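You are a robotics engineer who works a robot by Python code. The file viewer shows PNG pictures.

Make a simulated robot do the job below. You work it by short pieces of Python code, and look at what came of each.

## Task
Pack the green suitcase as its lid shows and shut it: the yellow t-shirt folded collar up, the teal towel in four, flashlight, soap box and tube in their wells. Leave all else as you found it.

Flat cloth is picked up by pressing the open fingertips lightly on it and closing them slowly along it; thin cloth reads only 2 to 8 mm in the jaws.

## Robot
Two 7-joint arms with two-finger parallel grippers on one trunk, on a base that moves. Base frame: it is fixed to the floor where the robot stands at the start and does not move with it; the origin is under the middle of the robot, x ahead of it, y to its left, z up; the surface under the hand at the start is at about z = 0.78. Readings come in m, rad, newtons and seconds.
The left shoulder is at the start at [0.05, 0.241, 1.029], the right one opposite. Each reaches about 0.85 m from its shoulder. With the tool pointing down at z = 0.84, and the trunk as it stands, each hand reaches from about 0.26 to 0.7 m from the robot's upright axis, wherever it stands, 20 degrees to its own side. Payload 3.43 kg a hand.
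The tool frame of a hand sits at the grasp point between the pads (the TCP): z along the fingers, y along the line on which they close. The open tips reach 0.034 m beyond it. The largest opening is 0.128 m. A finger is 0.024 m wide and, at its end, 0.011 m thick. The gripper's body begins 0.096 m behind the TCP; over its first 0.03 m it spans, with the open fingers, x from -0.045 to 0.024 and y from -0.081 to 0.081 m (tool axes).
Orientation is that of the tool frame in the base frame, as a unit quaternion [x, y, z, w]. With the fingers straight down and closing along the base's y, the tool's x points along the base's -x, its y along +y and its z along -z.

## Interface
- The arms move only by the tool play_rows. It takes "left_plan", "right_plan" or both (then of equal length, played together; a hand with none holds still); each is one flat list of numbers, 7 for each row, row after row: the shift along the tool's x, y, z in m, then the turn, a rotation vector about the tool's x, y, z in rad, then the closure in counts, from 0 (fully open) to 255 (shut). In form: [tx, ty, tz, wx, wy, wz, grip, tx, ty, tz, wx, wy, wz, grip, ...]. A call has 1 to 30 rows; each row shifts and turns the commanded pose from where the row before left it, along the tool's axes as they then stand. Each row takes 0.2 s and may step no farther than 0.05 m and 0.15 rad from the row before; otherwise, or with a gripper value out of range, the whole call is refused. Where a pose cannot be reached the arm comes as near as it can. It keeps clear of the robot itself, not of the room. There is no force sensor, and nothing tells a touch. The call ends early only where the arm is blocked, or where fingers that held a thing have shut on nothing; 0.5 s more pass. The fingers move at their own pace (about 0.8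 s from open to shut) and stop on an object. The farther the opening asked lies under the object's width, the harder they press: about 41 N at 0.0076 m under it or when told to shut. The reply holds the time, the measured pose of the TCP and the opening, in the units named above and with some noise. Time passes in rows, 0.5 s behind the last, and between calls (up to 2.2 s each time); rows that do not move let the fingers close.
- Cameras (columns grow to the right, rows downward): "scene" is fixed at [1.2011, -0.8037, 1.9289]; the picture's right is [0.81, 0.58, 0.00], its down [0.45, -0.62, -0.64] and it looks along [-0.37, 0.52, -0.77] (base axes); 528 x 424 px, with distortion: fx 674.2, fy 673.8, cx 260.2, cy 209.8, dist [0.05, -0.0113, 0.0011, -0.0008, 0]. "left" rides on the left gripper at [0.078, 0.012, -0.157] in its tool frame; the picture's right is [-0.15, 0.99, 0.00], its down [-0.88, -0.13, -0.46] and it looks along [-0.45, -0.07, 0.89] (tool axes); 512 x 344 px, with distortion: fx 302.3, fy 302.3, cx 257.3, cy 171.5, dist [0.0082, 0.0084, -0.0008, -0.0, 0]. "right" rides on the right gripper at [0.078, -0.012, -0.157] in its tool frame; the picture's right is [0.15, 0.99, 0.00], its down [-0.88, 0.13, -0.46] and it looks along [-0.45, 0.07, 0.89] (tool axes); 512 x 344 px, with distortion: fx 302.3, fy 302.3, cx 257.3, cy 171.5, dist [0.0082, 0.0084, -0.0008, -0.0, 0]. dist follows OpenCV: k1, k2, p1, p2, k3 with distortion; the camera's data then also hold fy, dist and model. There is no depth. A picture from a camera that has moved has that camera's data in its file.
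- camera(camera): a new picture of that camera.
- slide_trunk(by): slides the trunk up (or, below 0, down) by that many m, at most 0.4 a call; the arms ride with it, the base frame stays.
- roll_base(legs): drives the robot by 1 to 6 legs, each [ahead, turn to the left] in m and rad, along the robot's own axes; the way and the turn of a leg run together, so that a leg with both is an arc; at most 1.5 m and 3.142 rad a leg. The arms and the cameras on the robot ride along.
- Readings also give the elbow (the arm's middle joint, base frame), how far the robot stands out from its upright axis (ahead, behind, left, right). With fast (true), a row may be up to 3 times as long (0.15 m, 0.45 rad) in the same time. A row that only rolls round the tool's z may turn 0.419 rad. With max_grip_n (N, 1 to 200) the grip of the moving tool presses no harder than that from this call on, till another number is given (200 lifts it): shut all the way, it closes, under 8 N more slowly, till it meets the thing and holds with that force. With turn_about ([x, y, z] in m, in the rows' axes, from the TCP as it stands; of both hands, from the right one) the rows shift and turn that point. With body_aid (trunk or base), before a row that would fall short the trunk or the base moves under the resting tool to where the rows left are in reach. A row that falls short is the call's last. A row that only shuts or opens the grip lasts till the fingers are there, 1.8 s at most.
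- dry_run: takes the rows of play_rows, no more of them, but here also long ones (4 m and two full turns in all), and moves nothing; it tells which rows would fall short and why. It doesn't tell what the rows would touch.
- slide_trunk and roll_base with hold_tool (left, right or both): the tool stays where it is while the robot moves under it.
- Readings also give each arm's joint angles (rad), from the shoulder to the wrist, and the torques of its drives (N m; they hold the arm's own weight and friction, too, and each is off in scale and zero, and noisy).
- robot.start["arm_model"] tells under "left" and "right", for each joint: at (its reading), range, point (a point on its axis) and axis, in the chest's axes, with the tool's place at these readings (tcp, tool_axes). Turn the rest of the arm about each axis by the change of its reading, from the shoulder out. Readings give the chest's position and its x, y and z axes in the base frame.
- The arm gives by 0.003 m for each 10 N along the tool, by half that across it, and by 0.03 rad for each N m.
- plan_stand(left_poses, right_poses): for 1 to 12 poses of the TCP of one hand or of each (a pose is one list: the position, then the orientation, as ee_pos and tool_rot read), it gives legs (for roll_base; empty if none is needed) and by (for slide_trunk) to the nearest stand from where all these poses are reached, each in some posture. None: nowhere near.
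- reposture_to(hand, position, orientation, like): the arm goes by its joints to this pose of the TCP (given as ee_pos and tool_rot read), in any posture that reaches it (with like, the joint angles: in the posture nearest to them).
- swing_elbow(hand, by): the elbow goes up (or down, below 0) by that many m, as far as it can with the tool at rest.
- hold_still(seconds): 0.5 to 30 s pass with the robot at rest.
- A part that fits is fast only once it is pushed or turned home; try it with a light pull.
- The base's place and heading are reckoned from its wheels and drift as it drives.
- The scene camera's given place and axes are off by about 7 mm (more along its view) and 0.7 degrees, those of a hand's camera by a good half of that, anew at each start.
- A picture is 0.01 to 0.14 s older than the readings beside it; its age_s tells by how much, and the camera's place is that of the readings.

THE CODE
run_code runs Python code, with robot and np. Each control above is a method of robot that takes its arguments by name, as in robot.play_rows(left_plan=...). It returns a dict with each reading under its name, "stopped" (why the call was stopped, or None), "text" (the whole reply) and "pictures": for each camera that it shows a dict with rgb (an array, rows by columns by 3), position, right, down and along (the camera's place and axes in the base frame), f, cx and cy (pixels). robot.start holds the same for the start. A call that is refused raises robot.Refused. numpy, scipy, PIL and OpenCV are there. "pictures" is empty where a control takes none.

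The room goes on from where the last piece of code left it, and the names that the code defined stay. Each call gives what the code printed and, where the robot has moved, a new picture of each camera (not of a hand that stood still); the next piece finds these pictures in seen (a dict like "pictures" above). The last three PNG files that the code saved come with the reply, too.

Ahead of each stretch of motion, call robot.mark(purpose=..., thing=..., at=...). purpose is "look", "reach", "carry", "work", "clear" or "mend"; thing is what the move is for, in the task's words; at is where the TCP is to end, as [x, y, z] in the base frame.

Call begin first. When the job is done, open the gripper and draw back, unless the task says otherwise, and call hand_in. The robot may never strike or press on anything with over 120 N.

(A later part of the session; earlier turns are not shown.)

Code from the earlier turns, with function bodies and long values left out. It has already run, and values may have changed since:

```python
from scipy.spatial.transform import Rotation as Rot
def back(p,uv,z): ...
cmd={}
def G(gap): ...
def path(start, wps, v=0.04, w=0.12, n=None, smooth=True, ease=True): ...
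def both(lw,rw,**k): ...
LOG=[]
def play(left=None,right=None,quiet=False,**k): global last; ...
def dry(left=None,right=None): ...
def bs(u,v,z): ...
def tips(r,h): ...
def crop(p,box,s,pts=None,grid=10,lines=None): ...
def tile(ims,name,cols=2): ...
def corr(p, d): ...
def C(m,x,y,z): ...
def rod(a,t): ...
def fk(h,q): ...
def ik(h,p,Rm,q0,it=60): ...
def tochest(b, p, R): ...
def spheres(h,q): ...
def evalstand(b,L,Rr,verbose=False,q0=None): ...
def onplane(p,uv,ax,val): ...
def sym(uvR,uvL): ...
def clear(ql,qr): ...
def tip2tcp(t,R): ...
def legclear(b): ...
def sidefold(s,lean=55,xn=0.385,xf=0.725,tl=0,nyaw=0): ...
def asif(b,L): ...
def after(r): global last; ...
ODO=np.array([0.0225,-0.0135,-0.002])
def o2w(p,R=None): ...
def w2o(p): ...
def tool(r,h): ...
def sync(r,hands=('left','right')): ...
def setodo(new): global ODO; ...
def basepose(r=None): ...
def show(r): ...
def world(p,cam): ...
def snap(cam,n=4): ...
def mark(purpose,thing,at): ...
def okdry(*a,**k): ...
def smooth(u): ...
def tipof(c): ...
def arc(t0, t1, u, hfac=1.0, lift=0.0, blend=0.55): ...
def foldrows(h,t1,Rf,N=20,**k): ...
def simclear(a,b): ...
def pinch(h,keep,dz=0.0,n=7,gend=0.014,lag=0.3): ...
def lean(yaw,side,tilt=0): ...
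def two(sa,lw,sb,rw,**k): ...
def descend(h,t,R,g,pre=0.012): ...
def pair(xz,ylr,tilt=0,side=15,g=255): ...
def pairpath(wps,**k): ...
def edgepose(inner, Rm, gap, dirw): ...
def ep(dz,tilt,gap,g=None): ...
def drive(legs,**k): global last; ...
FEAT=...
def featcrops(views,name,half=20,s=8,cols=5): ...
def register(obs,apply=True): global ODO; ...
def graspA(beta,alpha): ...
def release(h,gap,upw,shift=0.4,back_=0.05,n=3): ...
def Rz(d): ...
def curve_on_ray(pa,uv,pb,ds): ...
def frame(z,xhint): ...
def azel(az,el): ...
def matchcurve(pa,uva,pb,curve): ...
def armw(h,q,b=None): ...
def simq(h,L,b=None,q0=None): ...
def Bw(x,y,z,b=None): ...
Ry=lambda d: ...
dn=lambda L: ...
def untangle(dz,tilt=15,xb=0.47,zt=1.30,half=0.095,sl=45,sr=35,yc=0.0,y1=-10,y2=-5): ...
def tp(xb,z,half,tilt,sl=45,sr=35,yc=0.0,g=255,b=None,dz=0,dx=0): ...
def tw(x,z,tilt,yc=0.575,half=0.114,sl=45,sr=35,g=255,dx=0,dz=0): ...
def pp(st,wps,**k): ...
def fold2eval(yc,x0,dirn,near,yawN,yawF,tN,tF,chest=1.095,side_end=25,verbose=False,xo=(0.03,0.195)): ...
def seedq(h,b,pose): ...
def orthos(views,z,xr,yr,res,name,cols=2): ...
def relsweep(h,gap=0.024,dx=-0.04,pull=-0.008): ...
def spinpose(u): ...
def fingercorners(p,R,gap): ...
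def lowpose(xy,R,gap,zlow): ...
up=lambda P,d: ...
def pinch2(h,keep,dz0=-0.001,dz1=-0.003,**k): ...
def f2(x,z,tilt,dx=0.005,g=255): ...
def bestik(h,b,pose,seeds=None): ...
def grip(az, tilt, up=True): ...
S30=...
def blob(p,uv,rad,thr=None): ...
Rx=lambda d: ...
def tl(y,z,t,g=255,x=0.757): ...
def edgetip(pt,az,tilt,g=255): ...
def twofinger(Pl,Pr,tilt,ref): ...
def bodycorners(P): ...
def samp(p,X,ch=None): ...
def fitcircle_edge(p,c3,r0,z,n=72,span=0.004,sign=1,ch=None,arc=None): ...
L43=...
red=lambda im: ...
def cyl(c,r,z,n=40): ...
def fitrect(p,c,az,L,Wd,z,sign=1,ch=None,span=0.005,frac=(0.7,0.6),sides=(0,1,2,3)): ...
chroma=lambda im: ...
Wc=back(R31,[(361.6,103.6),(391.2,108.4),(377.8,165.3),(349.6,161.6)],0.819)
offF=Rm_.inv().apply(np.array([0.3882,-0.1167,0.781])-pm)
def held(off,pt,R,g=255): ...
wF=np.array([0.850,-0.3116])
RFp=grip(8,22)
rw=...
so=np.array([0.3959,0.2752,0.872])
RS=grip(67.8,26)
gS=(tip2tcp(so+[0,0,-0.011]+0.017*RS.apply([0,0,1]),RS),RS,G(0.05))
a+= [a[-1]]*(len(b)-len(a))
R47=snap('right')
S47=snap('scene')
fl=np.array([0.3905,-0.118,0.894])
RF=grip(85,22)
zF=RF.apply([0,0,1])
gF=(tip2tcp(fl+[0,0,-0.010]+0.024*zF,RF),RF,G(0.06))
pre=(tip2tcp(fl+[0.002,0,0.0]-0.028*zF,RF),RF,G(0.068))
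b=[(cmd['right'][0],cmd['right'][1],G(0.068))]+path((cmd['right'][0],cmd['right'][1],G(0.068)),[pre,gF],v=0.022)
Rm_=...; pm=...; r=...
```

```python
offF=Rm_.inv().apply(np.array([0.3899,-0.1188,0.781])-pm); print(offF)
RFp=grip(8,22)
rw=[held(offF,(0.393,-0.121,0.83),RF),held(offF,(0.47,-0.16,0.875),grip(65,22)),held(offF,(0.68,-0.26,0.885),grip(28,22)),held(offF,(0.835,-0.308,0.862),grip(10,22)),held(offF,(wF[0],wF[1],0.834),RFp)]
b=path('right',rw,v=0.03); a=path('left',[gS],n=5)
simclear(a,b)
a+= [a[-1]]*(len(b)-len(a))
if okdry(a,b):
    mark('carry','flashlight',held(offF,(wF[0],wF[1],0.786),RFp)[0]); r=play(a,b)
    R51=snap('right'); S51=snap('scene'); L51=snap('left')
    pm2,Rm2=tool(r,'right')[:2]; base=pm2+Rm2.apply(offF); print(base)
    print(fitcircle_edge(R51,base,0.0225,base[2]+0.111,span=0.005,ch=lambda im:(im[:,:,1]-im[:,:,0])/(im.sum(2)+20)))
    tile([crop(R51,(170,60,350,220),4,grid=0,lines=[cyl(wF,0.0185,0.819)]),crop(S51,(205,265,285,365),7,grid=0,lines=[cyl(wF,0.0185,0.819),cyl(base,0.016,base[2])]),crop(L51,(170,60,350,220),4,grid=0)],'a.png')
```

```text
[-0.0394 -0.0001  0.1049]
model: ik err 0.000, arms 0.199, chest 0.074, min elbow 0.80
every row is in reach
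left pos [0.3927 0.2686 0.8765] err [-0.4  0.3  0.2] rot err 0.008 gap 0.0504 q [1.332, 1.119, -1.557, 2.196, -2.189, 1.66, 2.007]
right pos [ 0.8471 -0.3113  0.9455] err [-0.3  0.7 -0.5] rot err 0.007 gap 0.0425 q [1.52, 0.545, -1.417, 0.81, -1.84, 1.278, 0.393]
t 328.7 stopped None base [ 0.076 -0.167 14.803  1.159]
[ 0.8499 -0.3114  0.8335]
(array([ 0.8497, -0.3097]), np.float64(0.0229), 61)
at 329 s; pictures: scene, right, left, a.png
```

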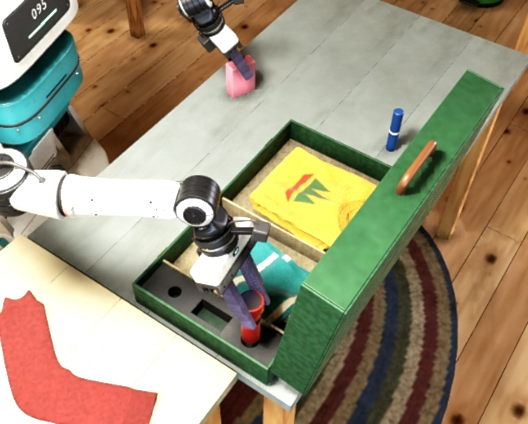

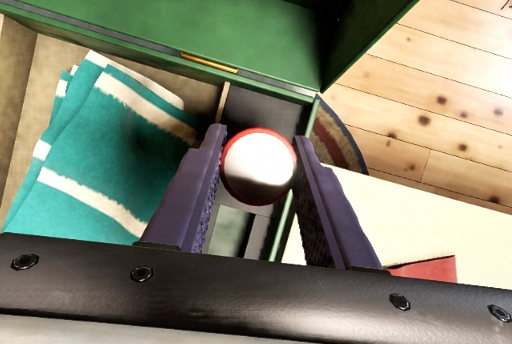

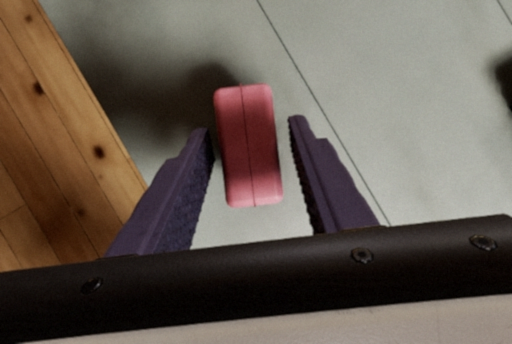

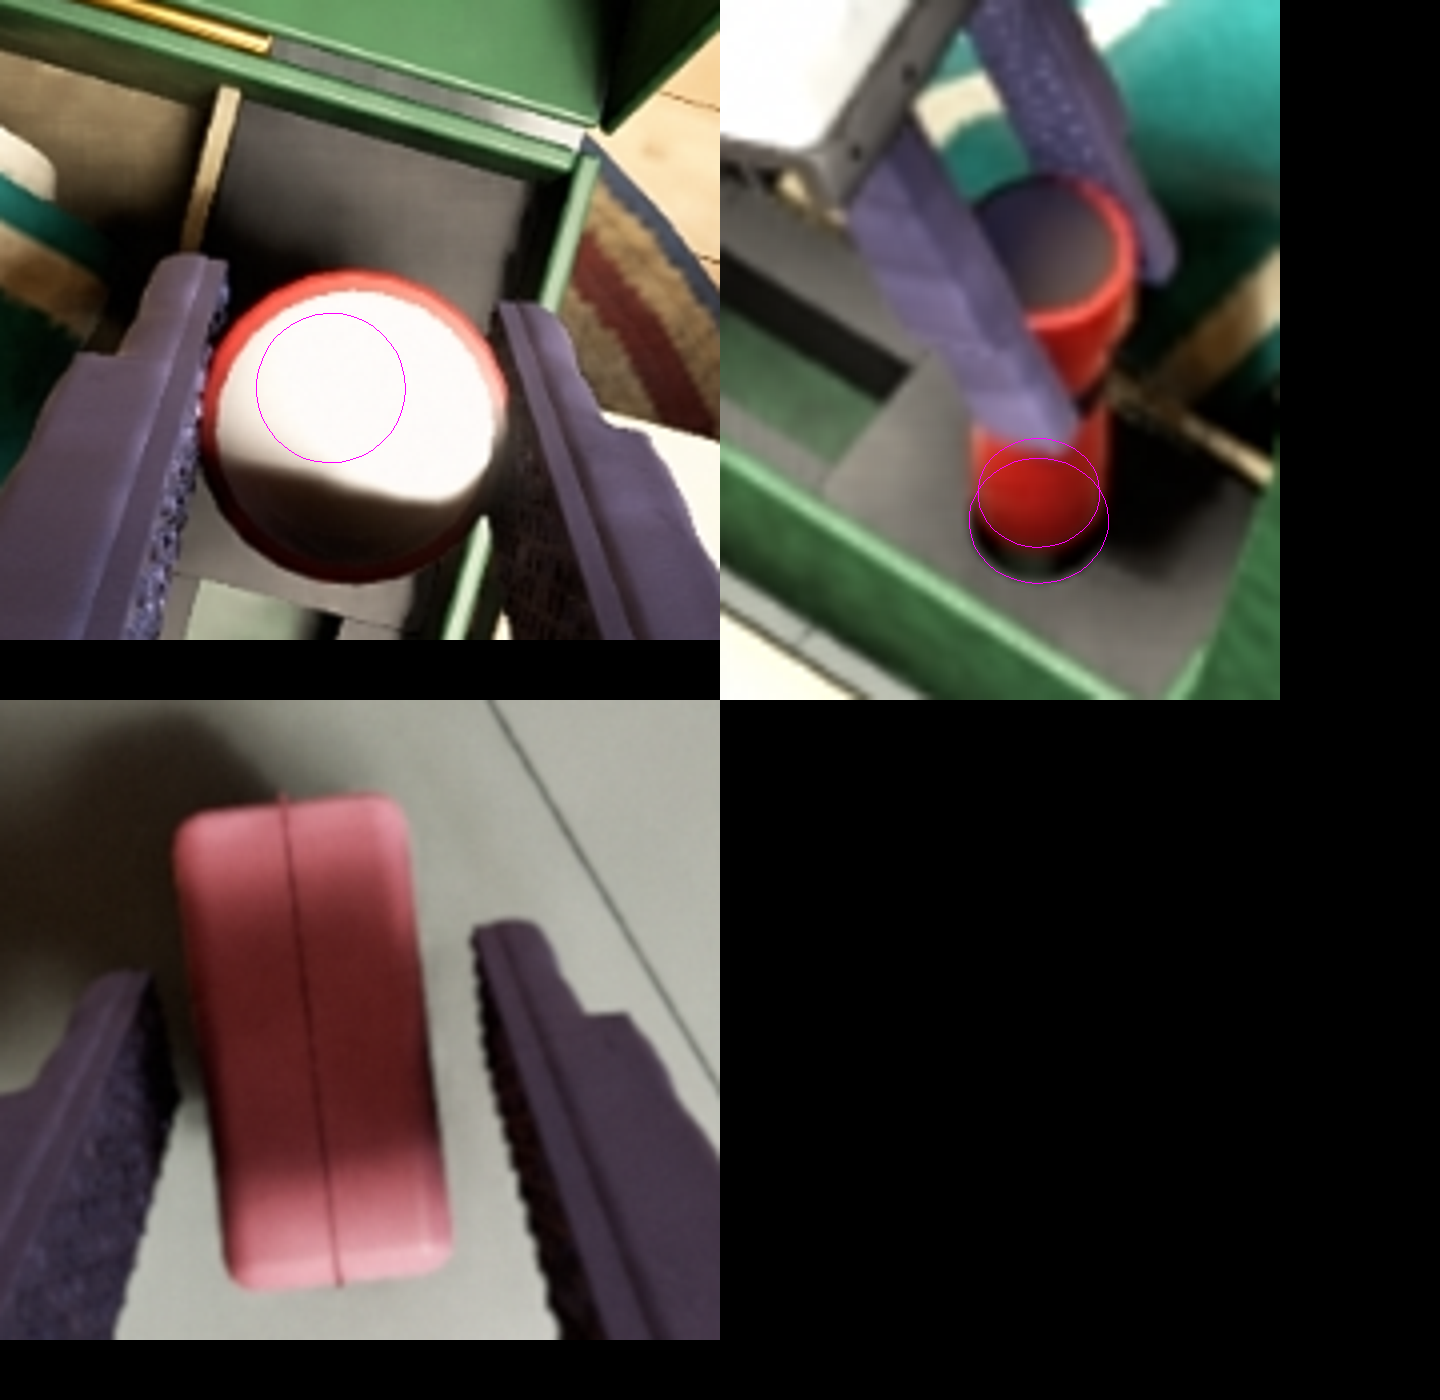

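```python
wF2=wF+[0.0005,0.0]
b=[held(offF,(wF2[0],wF2[1],z),RFp) for z in (0.827,0.820,0.815,0.811)]
r=play(None,b)
e=tool(r,'right')[0]-b[-1][0]
if abs(e[2])<0.002:
    b=[held(offF,(wF2[0],wF2[1],z),RFp) for z in (0.804,0.796,0.790,0.787,0.7855)]
    r=play(None,b)
R52=snap('right',2); S52=snap('scene')
tile([crop(R52,(170,60,350,220),4,grid=0),crop(S52,(205,265,285,365),7,grid=0,lines=[cyl(wF,0.0185,0.819)])],'a.png')
```

```text
left pos [0.3929 0.2686 0.8765] err [-0.2  0.3  0.2] rot err 0.005 gap 0.0504 q [1.332, 1.119, -1.557, 2.196, -2.189, 1.66, 2.007]
right pos [ 0.8477 -0.312   0.9225] err [-0.2  0.  -0.5] rot err 0.007 gap 0.0425 q [1.482, 0.543, -1.422, 0.803, -1.847, 1.237, 0.394]
t 329.7 stopped None base [ 0.076 -0.167 14.803  1.159]
left pos [0.3925 0.2687 0.8767] err [-0.6  0.4  0.4] rot err 0.008 gap 0.0504 q [1.332, 1.119, -1.557, 2.196, -2.189, 1.66, 2.007]
right pos [ 0.8478 -0.312   0.8989] err [-0.1  0.   1.4] rot err 0.004 gap 0.0425 q [1.442, 0.536, -1.426, 0.785, -1.852, 1.192, 0.391]
t 331.1 stopped None base [ 0.075 -0.167 14.803  1.159]
at 331 s; pictures: scene, right, a.png
```

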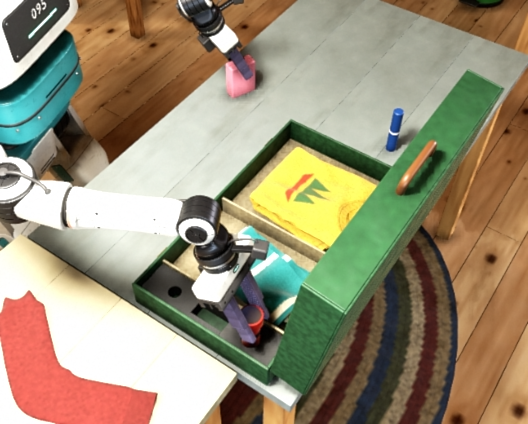

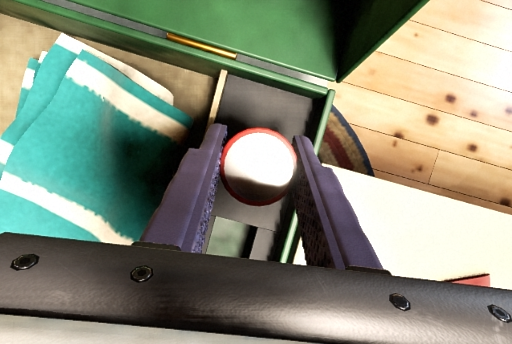

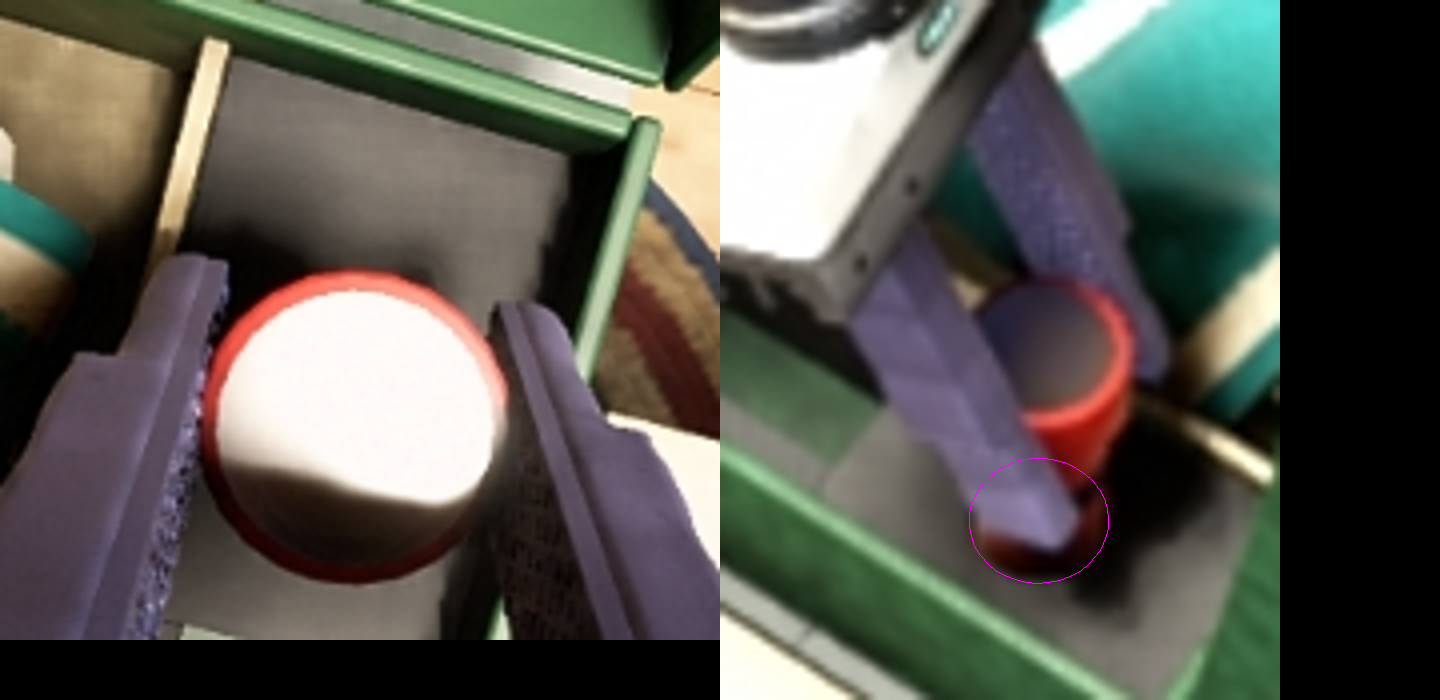

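```python
for z in (0.866,0.869,0.872): print(z,fitrect(L51,so,67.8,0.07,0.033,z,ch=chroma,span=0.004),fitrect(L43,so,67.8,0.07,0.033,z,ch=chroma,span=0.005))
p,R,_=cmd['right']; p=p+[0,0,0.001]; zt=R.apply([0,0,1]); go=G(0.06)
Rk=grip(20,15)
b=[(p,R,G(0.048)),(p,R,go),(p,R,go)]+path((p,R,go),[(p-0.05*zt,R,go),(tip2tcp([0.70,-0.32,0.98],Rk),Rk,go),(tip2tcp([0.53,-0.33,1.0],Rk),Rk,go)],v=0.04)
simclear(None,b)
if okdry(None,b):
    mark('clear','flashlight',b[-1][0]); r=play(None,b)
    S53=snap('scene'); R53=snap('right')
    crop(S53,(130,250,300,380),6,grid=0,lines=[cyl(wF,0.0225,0.899)]).save('a.png')
```

```text
0.866 (array([0.3964, 0.2763]), np.float64(67.52), np.float64(0.0729), np.float64(0.034)) (array([0.3959, 0.2758]), np.float64(67.85), np.float64(0.0743), np.float64(0.0359))
0.869 (array([0.3965, 0.276 ]), np.float64(67.49), np.float64(0.0716), np.float64(0.0334)) (array([0.3958, 0.2753]), np.float64(67.86), np.float64(0.0734), np.float64(0.0355))
0.872 (array([0.3966, 0.2757]), np.float64(67.45), np.float64(0.0704), np.float64(0.0328)) (array([0.3958, 0.2748]), np.float64(67.83), np.float64(0.0724), np.float64(0.0351))
model: ik err 0.000, arms 0.362, chest 0.179, min elbow 0.77
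every row is in reach
left pos [0.3929 0.2686 0.8765] err [-0.2  0.3  0.2] rot err 0.008 gap 0.0504 q [1.332, 1.119, -1.555, 2.197, -2.187, 1.662, 2.007]
right pos [ 0.5213 -0.3334  1.0324] err [-0.4 -0.4 -0.4] rot err 0.003 gap 0.0598 q [1.695, 1.225, -1.314, 2.258, -1.515, 1.677, 0.944]
t 335.1 stopped None base [ 0.076 -0.167 14.803  1.158]
at 335 s; pictures: scene, right, a.png
```

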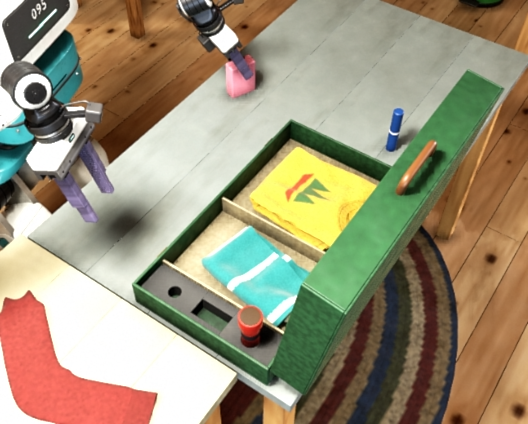

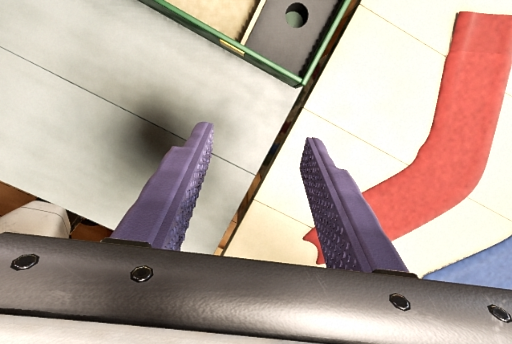

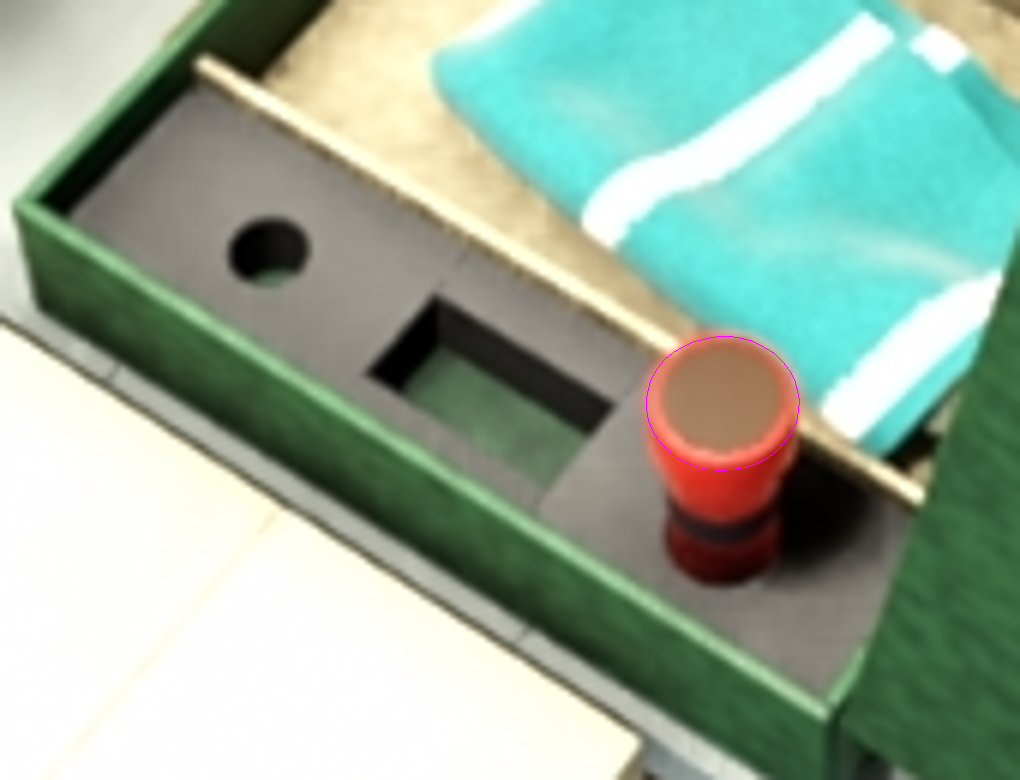

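```python
so=np.array([0.3965,0.2758,0.872]); RS=grip(67.5,26)
gS=(tip2tcp(so+[0,0,-0.012]+0.018*RS.apply([0,0,1]),RS),RS,G(0.05))
mark('reach','soap box',gS[0])
r=play([(gS[0],RS,G(0.044)),(gS[0],RS,255),(gS[0],RS,255),(gS[0],RS,255)],None,max_grip_n=16)
L54=snap('left',2); f0=fitrect(L54,so,67.5,0.07,0.033,0.870,ch=chroma,span=0.004); print(f0)
pm,Rm_=tool(r,'left')[:2]
mark('carry','soap box',[0.755,-0.312,0.883])
r=play([(gS[0]+[0,0,d],RS,255) for d in (0.003,0.009,0.015)],None)
L55=snap('left',2); S55=snap('scene',2); print(fitrect(L55,so,67.5,0.07,0.033,0.885,ch=chroma,span=0.004))
tile([crop(L54,(170,60,350,220),4,grid=0),crop(L55,(170,60,350,220),4,grid=0),crop(S55,(205,25,275,110),7,grid=10)],'a.png')
```

```text
left pos [0.3937 0.2693 0.8745] err [-0.1 -0.1  0.1] rot err 0.003 gap 0.0338 q [1.328, 1.117, -1.559, 2.19, -2.192, 1.656, 2.005]
right pos [ 0.5215 -0.3331  1.0325] err [-0.2 -0.1 -0.3] rot err 0.003 gap 0.0598 q [1.693, 1.225, -1.314, 2.255, -1.513, 1.677, 0.942]
t 336.9 stopped None base [ 0.076 -0.167 14.803  1.158]
(array([0.3975, 0.2754]), np.float64(68.21), np.float64(0.071), np.float64(0.0328))
left pos [0.3933 0.2694 0.8895] err [-0.5  0.   0.1] rot err 0.004 gap 0.0338 q [1.353, 1.124, -1.532, 2.203, -2.155, 1.686, 1.993]
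right pos [ 0.5215 -0.3331  1.0325] err [-0.2 -0.1 -0.3] rot err 0.003 gap 0.0598 q [1.693, 1.225, -1.314, 2.255, -1.513, 1.677, 0.942]
t 337.9 stopped None base [ 0.076 -0.167 14.803  1.158]
(array([0.3971, 0.2756]), np.float64(68.46), np.float64(0.0709), np.float64(0.033))
at 338 s; pictures: scene, left, a.png
```

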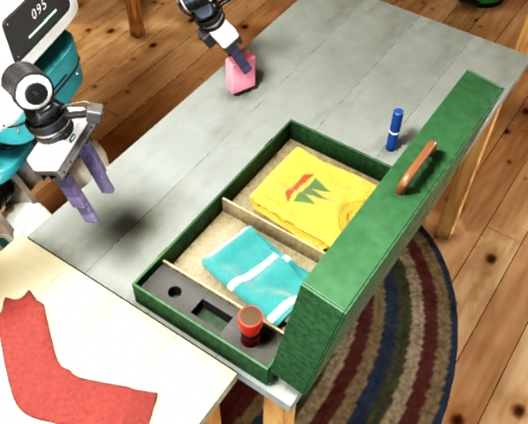

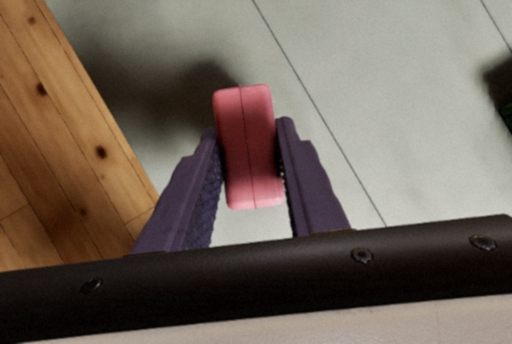

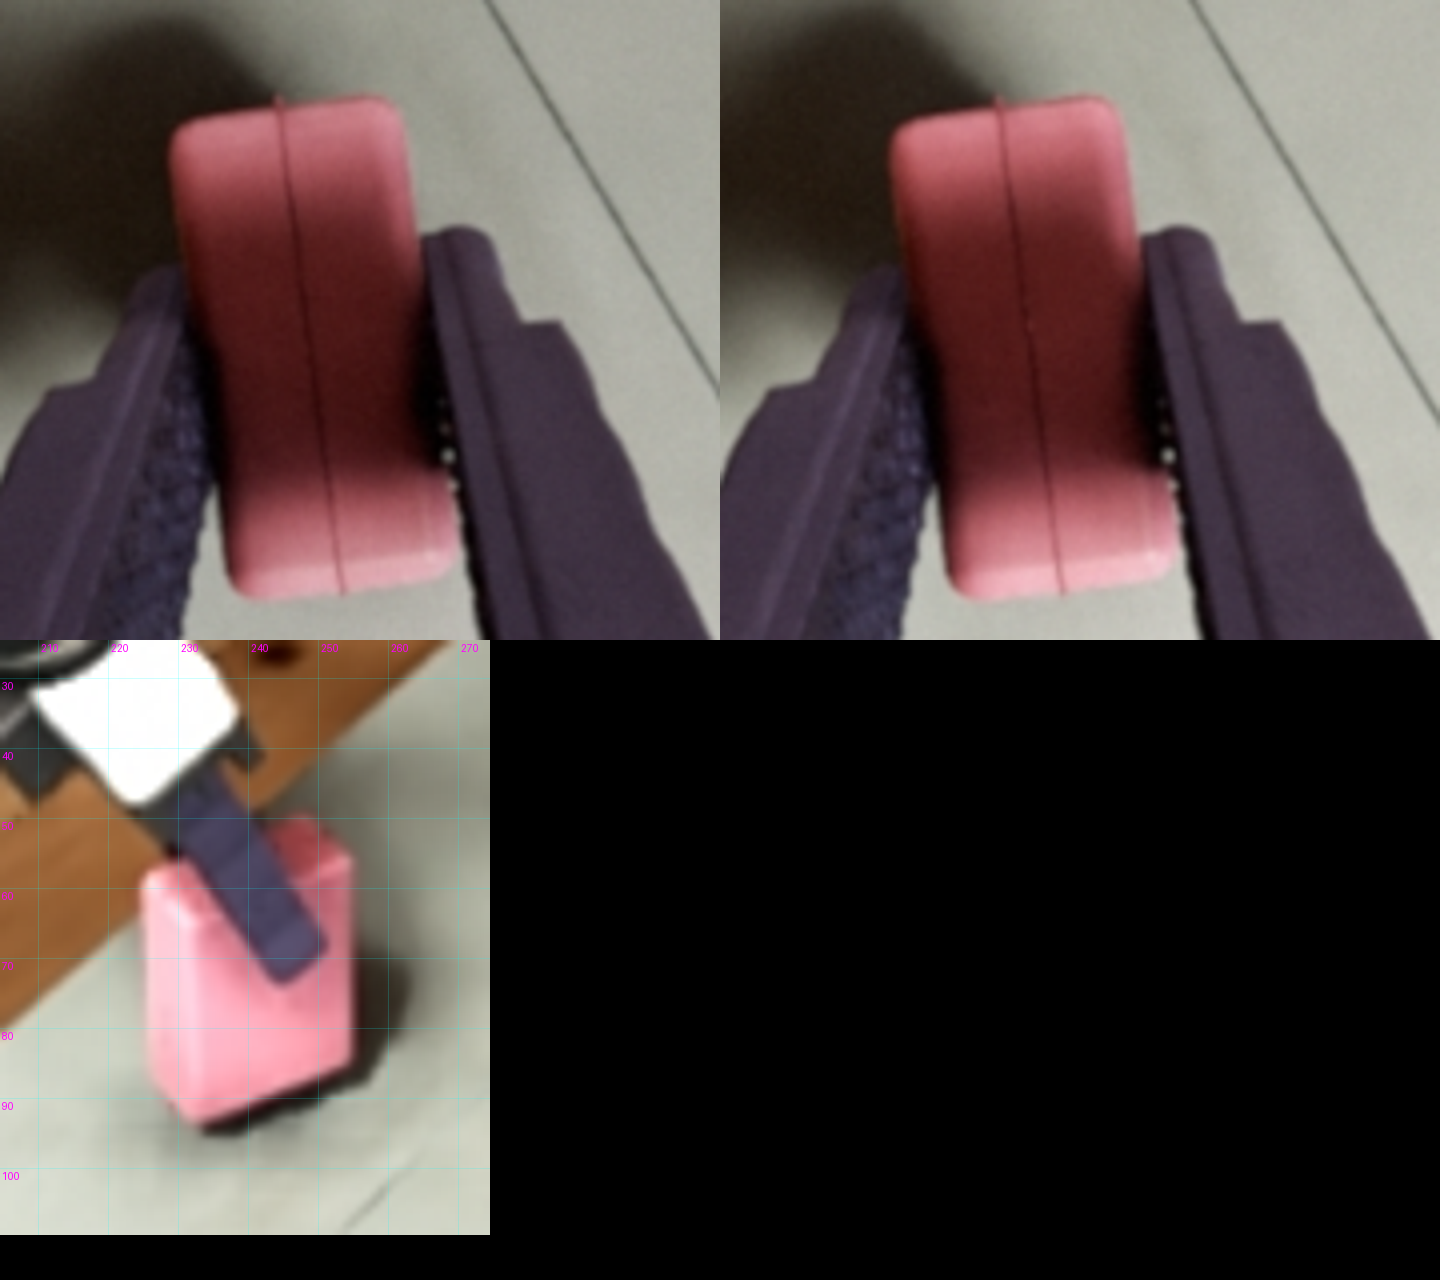

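```python
print(Rm_.inv().apply(back(L54,[(239.7,85.2),(255.2,207)],0.8715)-pm).round(4))
offS=Rm_.inv().apply(np.array([0.3975,0.2754,0.781])-pm); print(offS)
a=path('left',[held(offS,(0.399,0.274,0.84),RS),held(offS,(0.43,0.255,0.89),grip(60,26))],v=0.03)
if okdry(a,None):
    r=play(a,None)
    if not r['stopped']:
        r=drive([(0.0,np.radians(-21-basepose()[2]))])
        if not r['stopped']:
            RSp=grip(0.7,26)
            a=path('left',[held(offS,(0.69,-0.17,0.89),grip(8,26)),held(offS,(0.752,-0.262,0.875),RSp)],v=0.035)
            simclear(a,None)
            if okdry(a,None):
                r=play(a,None)
                L56=snap('left',6); S56=snap('scene'); 
                crop(L56,(170,20,400,240),4.5,grid=10,lines=[np.r_[Wc,Wc[:1]],cyl(FEAT['wtube'],0.0135,0.819)]).save('a.png')
```

```text
[[ 0.0364  0.001   0.0212]
 [-0.0263  0.0008 -0.0096]]
[-0.0347  0.0009  0.0871]
every row is in reach
left pos [0.4258 0.2492 0.9841] err [ 0.1 -0.2  0.6] rot err 0.007 gap 0.0338 q [1.536, 1.03, -1.407, 2.15, -1.953, 1.833, 1.826]
right pos [ 0.5215 -0.333   1.0323] err [-0.2 -0.  -0.5] rot err 0.003 gap 0.0598 q [1.688, 1.227, -1.318, 2.26, -1.52, 1.672, 0.942]
t 339.2 stopped None base [ 0.076 -0.167 14.803  1.161]
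left pos [ 0.6058 -0.0465  0.9835] err [0. 0. 0.] rot err 0.000 gap 0.0338 q [1.534, 1.035, -1.405, 2.154, -1.953, 1.829, 1.826]
right pos [ 0.33   -0.5691  1.0325] err [0. 0. 0.] rot err 0.000 gap 0.0598 q [1.686, 1.229, -1.316, 2.26, -1.522, 1.672, 0.941]
t 341.8 stopped None base [  0.076  -0.167 -22.267   1.161]
model: ik err 0.000, arms 0.323, chest 0.179, min elbow 1.00
every row is in reach
left pos [ 0.7449 -0.2611  0.9683] err [-0.1  0.  -0.2] rot err 0.004 gap 0.0338 q [1.534, 0.37, -1.442, 1.216, -2.068, 1.517, 1.227]
right pos [ 0.33   -0.5691  1.0325] err [0. 0. 0.] rot err 0.002 gap 0.0598 q [1.686, 1.229, -1.316, 2.26, -1.522, 1.672, 0.942]
t 344.1 stopped None base [  0.076  -0.167 -22.267   1.161]
at 344 s; pictures: scene, right, left, a.png
```

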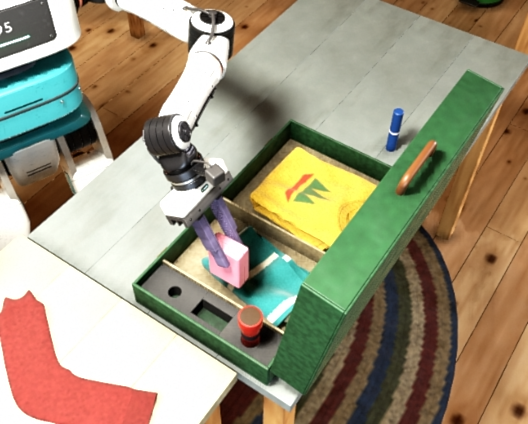

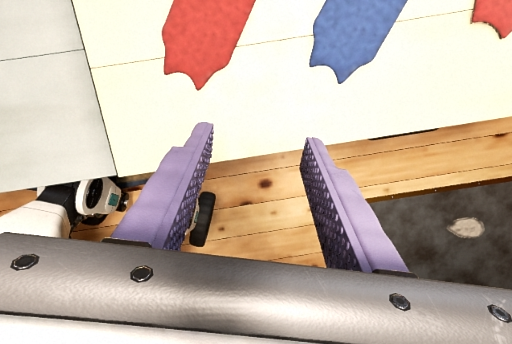

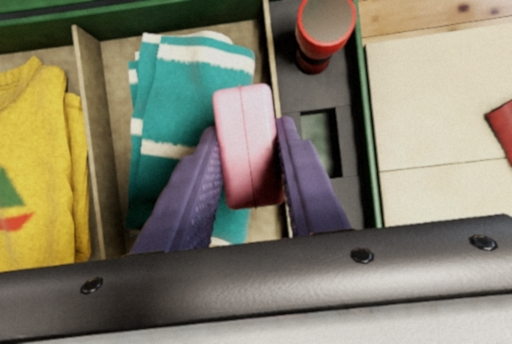

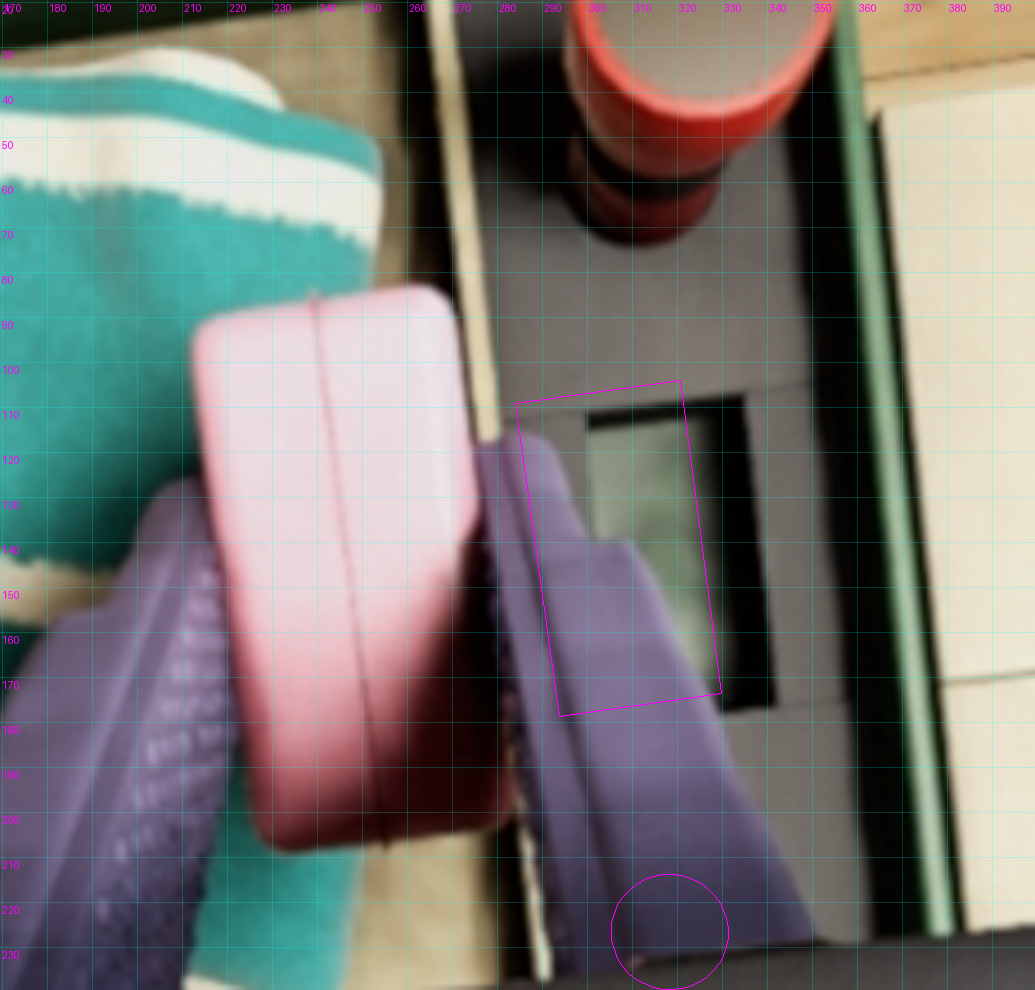

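```python
tile([crop(L56,(290,95,360,185),9,grid=5),crop(L56,(55,10,115,60),9,grid=5)],'b.png')
register([(L56,Wc[0],(299.7,110.7)),(L56,Wc[1],(334.7,107.0)),(L56,Wc[2],(342.0,176.5)),(L56,'d1back',(74,25.5))],apply=False)
register([(L56,Wc[0],(299.7,110.7)),(L56,Wc[1],(334.7,107.0)),(L56,Wc[2],(342.0,176.5))],apply=False)
print(back(L56,[(299.7,110.7),(334.7,107.0),(342.0,176.5)],0.819))
print(back(L56,[(358,10),(363,60),(378.5,227)],0.844))
print(fitcircle_edge(L56,(0.847,-0.33),0.0225,0.898,span=0.008,ch=chroma,arc=(100,260)))
```

```text
odo [ 0.0555 -0.0104  0.0117] res [-1.   0.7  0.9 -0.1  1.3  0.3 -1.3 -0.8]
odo [ 0.05   -0.0232  0.0289] res [-1.1 -0.1  0.9 -0.2  0.1  0.3]
[[ 0.7926 -0.3087  0.819 ]
 [ 0.7916 -0.3447  0.819 ]
 [ 0.7193 -0.3439  0.819 ]]
[[ 0.8742 -0.3708  0.844 ]
 [ 0.8277 -0.3704  0.844 ]
 [ 0.669  -0.367   0.844 ]]
(array([ 0.8408, -0.3293]), np.float64(0.0202), 72)
at 344 s; pictures: b.png
```

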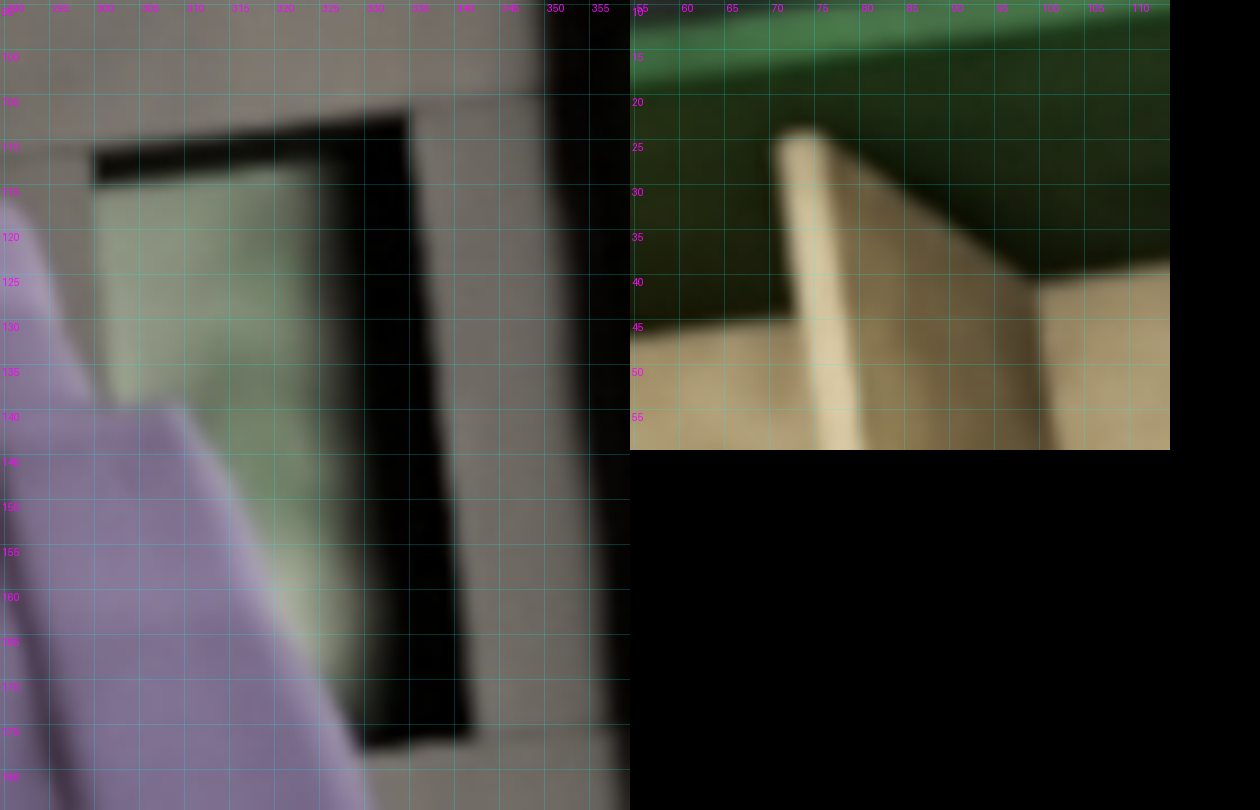

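```python
cm=np.array([0.7560,-0.3262,0.0]); ct=np.array([0.7598,-0.3124,0.0]); dl=np.radians(1.5)
co=w2o(cm); th=ODO[2]+dl
new=np.r_[(ct-Rot.from_euler('z',th).apply(co))[:2],th]; print(ODO,new); setodo(new); print(basepose(), o2w(co,Rot.identity())[0])
L56=world(L56['raw'],'left'); print(back(L56,[(299.7,110.7),(334.7,107.0),(342.0,176.5)],0.819).round(4),back(L56,(74,24.3),0.829))
RSp=grip(0.7,26); wS=np.array([0.7598,-0.3124])
a=path('left',[held(offS,(0.758,-0.30,0.858),RSp),held(offS,(wS[0],wS[1],0.84),RSp),held(offS,(wS[0],wS[1],0.826),RSp)],v=0.018)
def boxlines(c,az,L,Wd,z0,z1):
    u=np.array([np.cos(np.radians(az)),np.sin(np.radians(az))]); v=np.array([-u[1],u[0]]); P=[np.array(c[:2])+u*a_*L/2+v*b_*Wd/2 for a_,b_ in ((1,1),(1,-1),(-1,-1),(-1,1),(1,1))]
    return [np.array([[p_[0],p_[1],z] for p_ in P]) for z in (z0,z1)]
if okdry(a,None):
    r=play(a,None)
    L57=snap('left',4); S57=snap('scene',8)
    pm2,Rm2=tool(r,'left')[:2]; base=pm2+Rm2.apply(offS); print(base)
    tile([crop(S57,(180,260,250,340),10,grid=0,lines=boxlines(base,0.7,0.0695,0.034,base[2],base[2]+0.091)+[np.r_[Wc,Wc[:1]]]),crop(S53,(180,260,250,340),10,grid=0,lines=[np.r_[Wc,Wc[:1]]]),crop(S57,(180,260,250,340),10,grid=0),crop(L57,(170,20,350,230),3.8,grid=0,lines=[np.r_[Wc,Wc[:1]],cyl(FEAT['wtube'],0.0135,0.819),cyl(wF,0.0185,0.819)])],'a.png')
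```

```text
[ 0.0569 -0.011  -0.0076] [ 0.0527 -0.0156  0.0185]
(np.float64(0.07570611595322627), np.float64(-0.170783936326315), np.float64(-20.767094000508372), np.float64(1.1614)) [ 0.7598 -0.3124  0.    ]
[[ 0.7959 -0.2939  0.819 ]
 [ 0.7958 -0.33    0.819 ]
 [ 0.7236 -0.331   0.819 ]] [[ 0.9074 -0.0695  0.829 ]]
every row is in reach
left pos [ 0.753  -0.3115  0.9191] err [ 0.2  0.  -0.4] rot err 0.005 gap 0.0338 q [1.473, 0.14, -1.48, 0.916, -2.114, 1.395, 1.187]
right pos [ 0.3404 -0.5663  1.0324] err [ 0.1  0.  -0.1] rot err 0.000 gap 0.0598 q [1.686, 1.227, -1.316, 2.26, -1.522, 1.672, 0.942]
t 345.8 stopped None base [  0.076  -0.171 -20.767   1.161]
[ 0.76   -0.3121  0.8256]
at 346 s; pictures: scene, left, a.png
```

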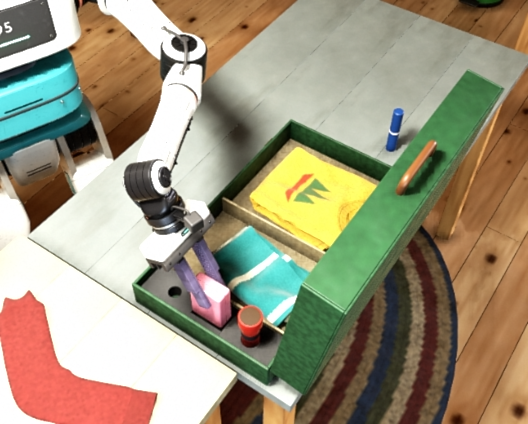

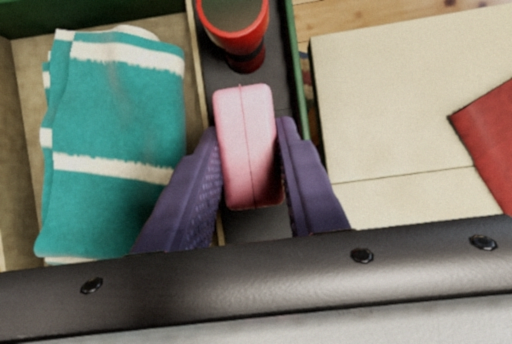

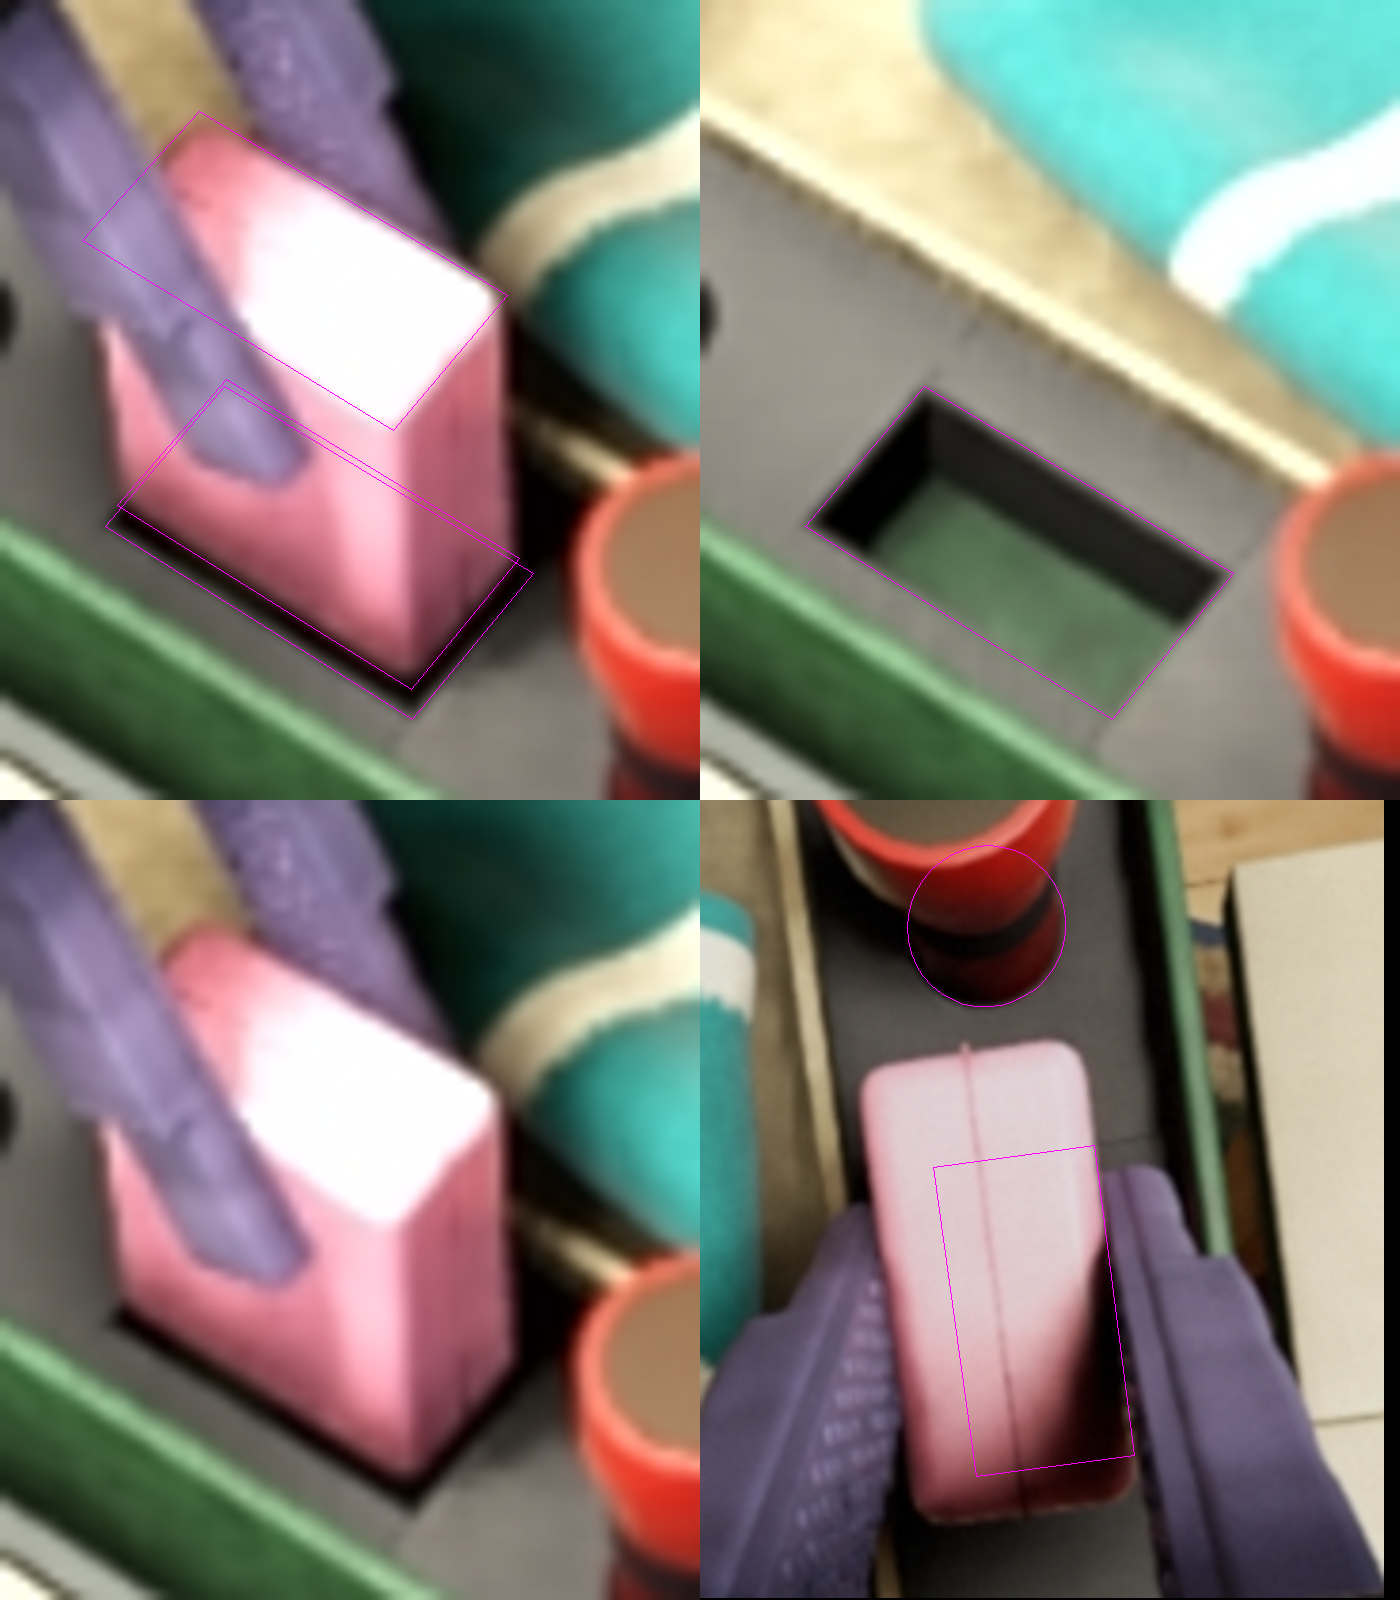

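```python
a=[held(offS,(wS[0],wS[1],z),RSp) for z in (0.822,0.818,0.815,0.812)]
r=play(a,None)
e=tool(r,'left')[0]-a[-1][0]
if abs(e[2])<0.0015:
    a=[held(offS,(wS[0],wS[1],z),RSp) for z in (0.805,0.797,0.791,0.788,0.7865)]
    r=play(a,None)
L58=snap('left',2); S58=snap('scene')
print(fingercorners(cmd['left'][0],RSp,0.034).round(3))
tile([crop(L58,(170,20,350,230),3.8,grid=0),crop(S58,(180,260,250,340),10,grid=0)],'a.png')
```

```text
left pos [ 0.7523 -0.3114  0.9055] err [-0.5  0.2 -0. ] rot err 0.006 gap 0.0338 q [1.452, 0.14, -1.491, 0.915, -2.126, 1.374, 1.196]
right pos [ 0.3403 -0.5664  1.0324] err [ 0.  -0.1 -0.1] rot err 0.000 gap 0.0598 q [1.686, 1.229, -1.316, 2.26, -1.522, 1.672, 0.942]
t 346.9 stopped None base [  0.076  -0.171 -20.767   1.161]
left pos [ 0.7522 -0.312   0.8803] err [-0.6 -0.4  0.3] rot err 0.003 gap 0.0338 q [1.414, 0.129, -1.506, 0.892, -2.145, 1.33, 1.204]
right pos [ 0.3401 -0.5663  1.0325] err [-0.2 -0.   0. ] rot err 0.000 gap 0.0598 q [1.686, 1.229, -1.316, 2.26, -1.522, 1.672, 0.942]
t 348.4 stopped None base [  0.076  -0.171 -20.767   1.162]
[[ 0.757 -0.295  0.844]
 [ 0.778 -0.294  0.855]
 [ 0.757 -0.284  0.844]
 [ 0.778 -0.283  0.855]
 [ 0.757 -0.329  0.844]
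 [ 0.779 -0.328  0.855]
 [ 0.757 -0.34   0.844]
 [ 0.779 -0.339  0.855]]
at 348 s; pictures: scene, left, a.png
```

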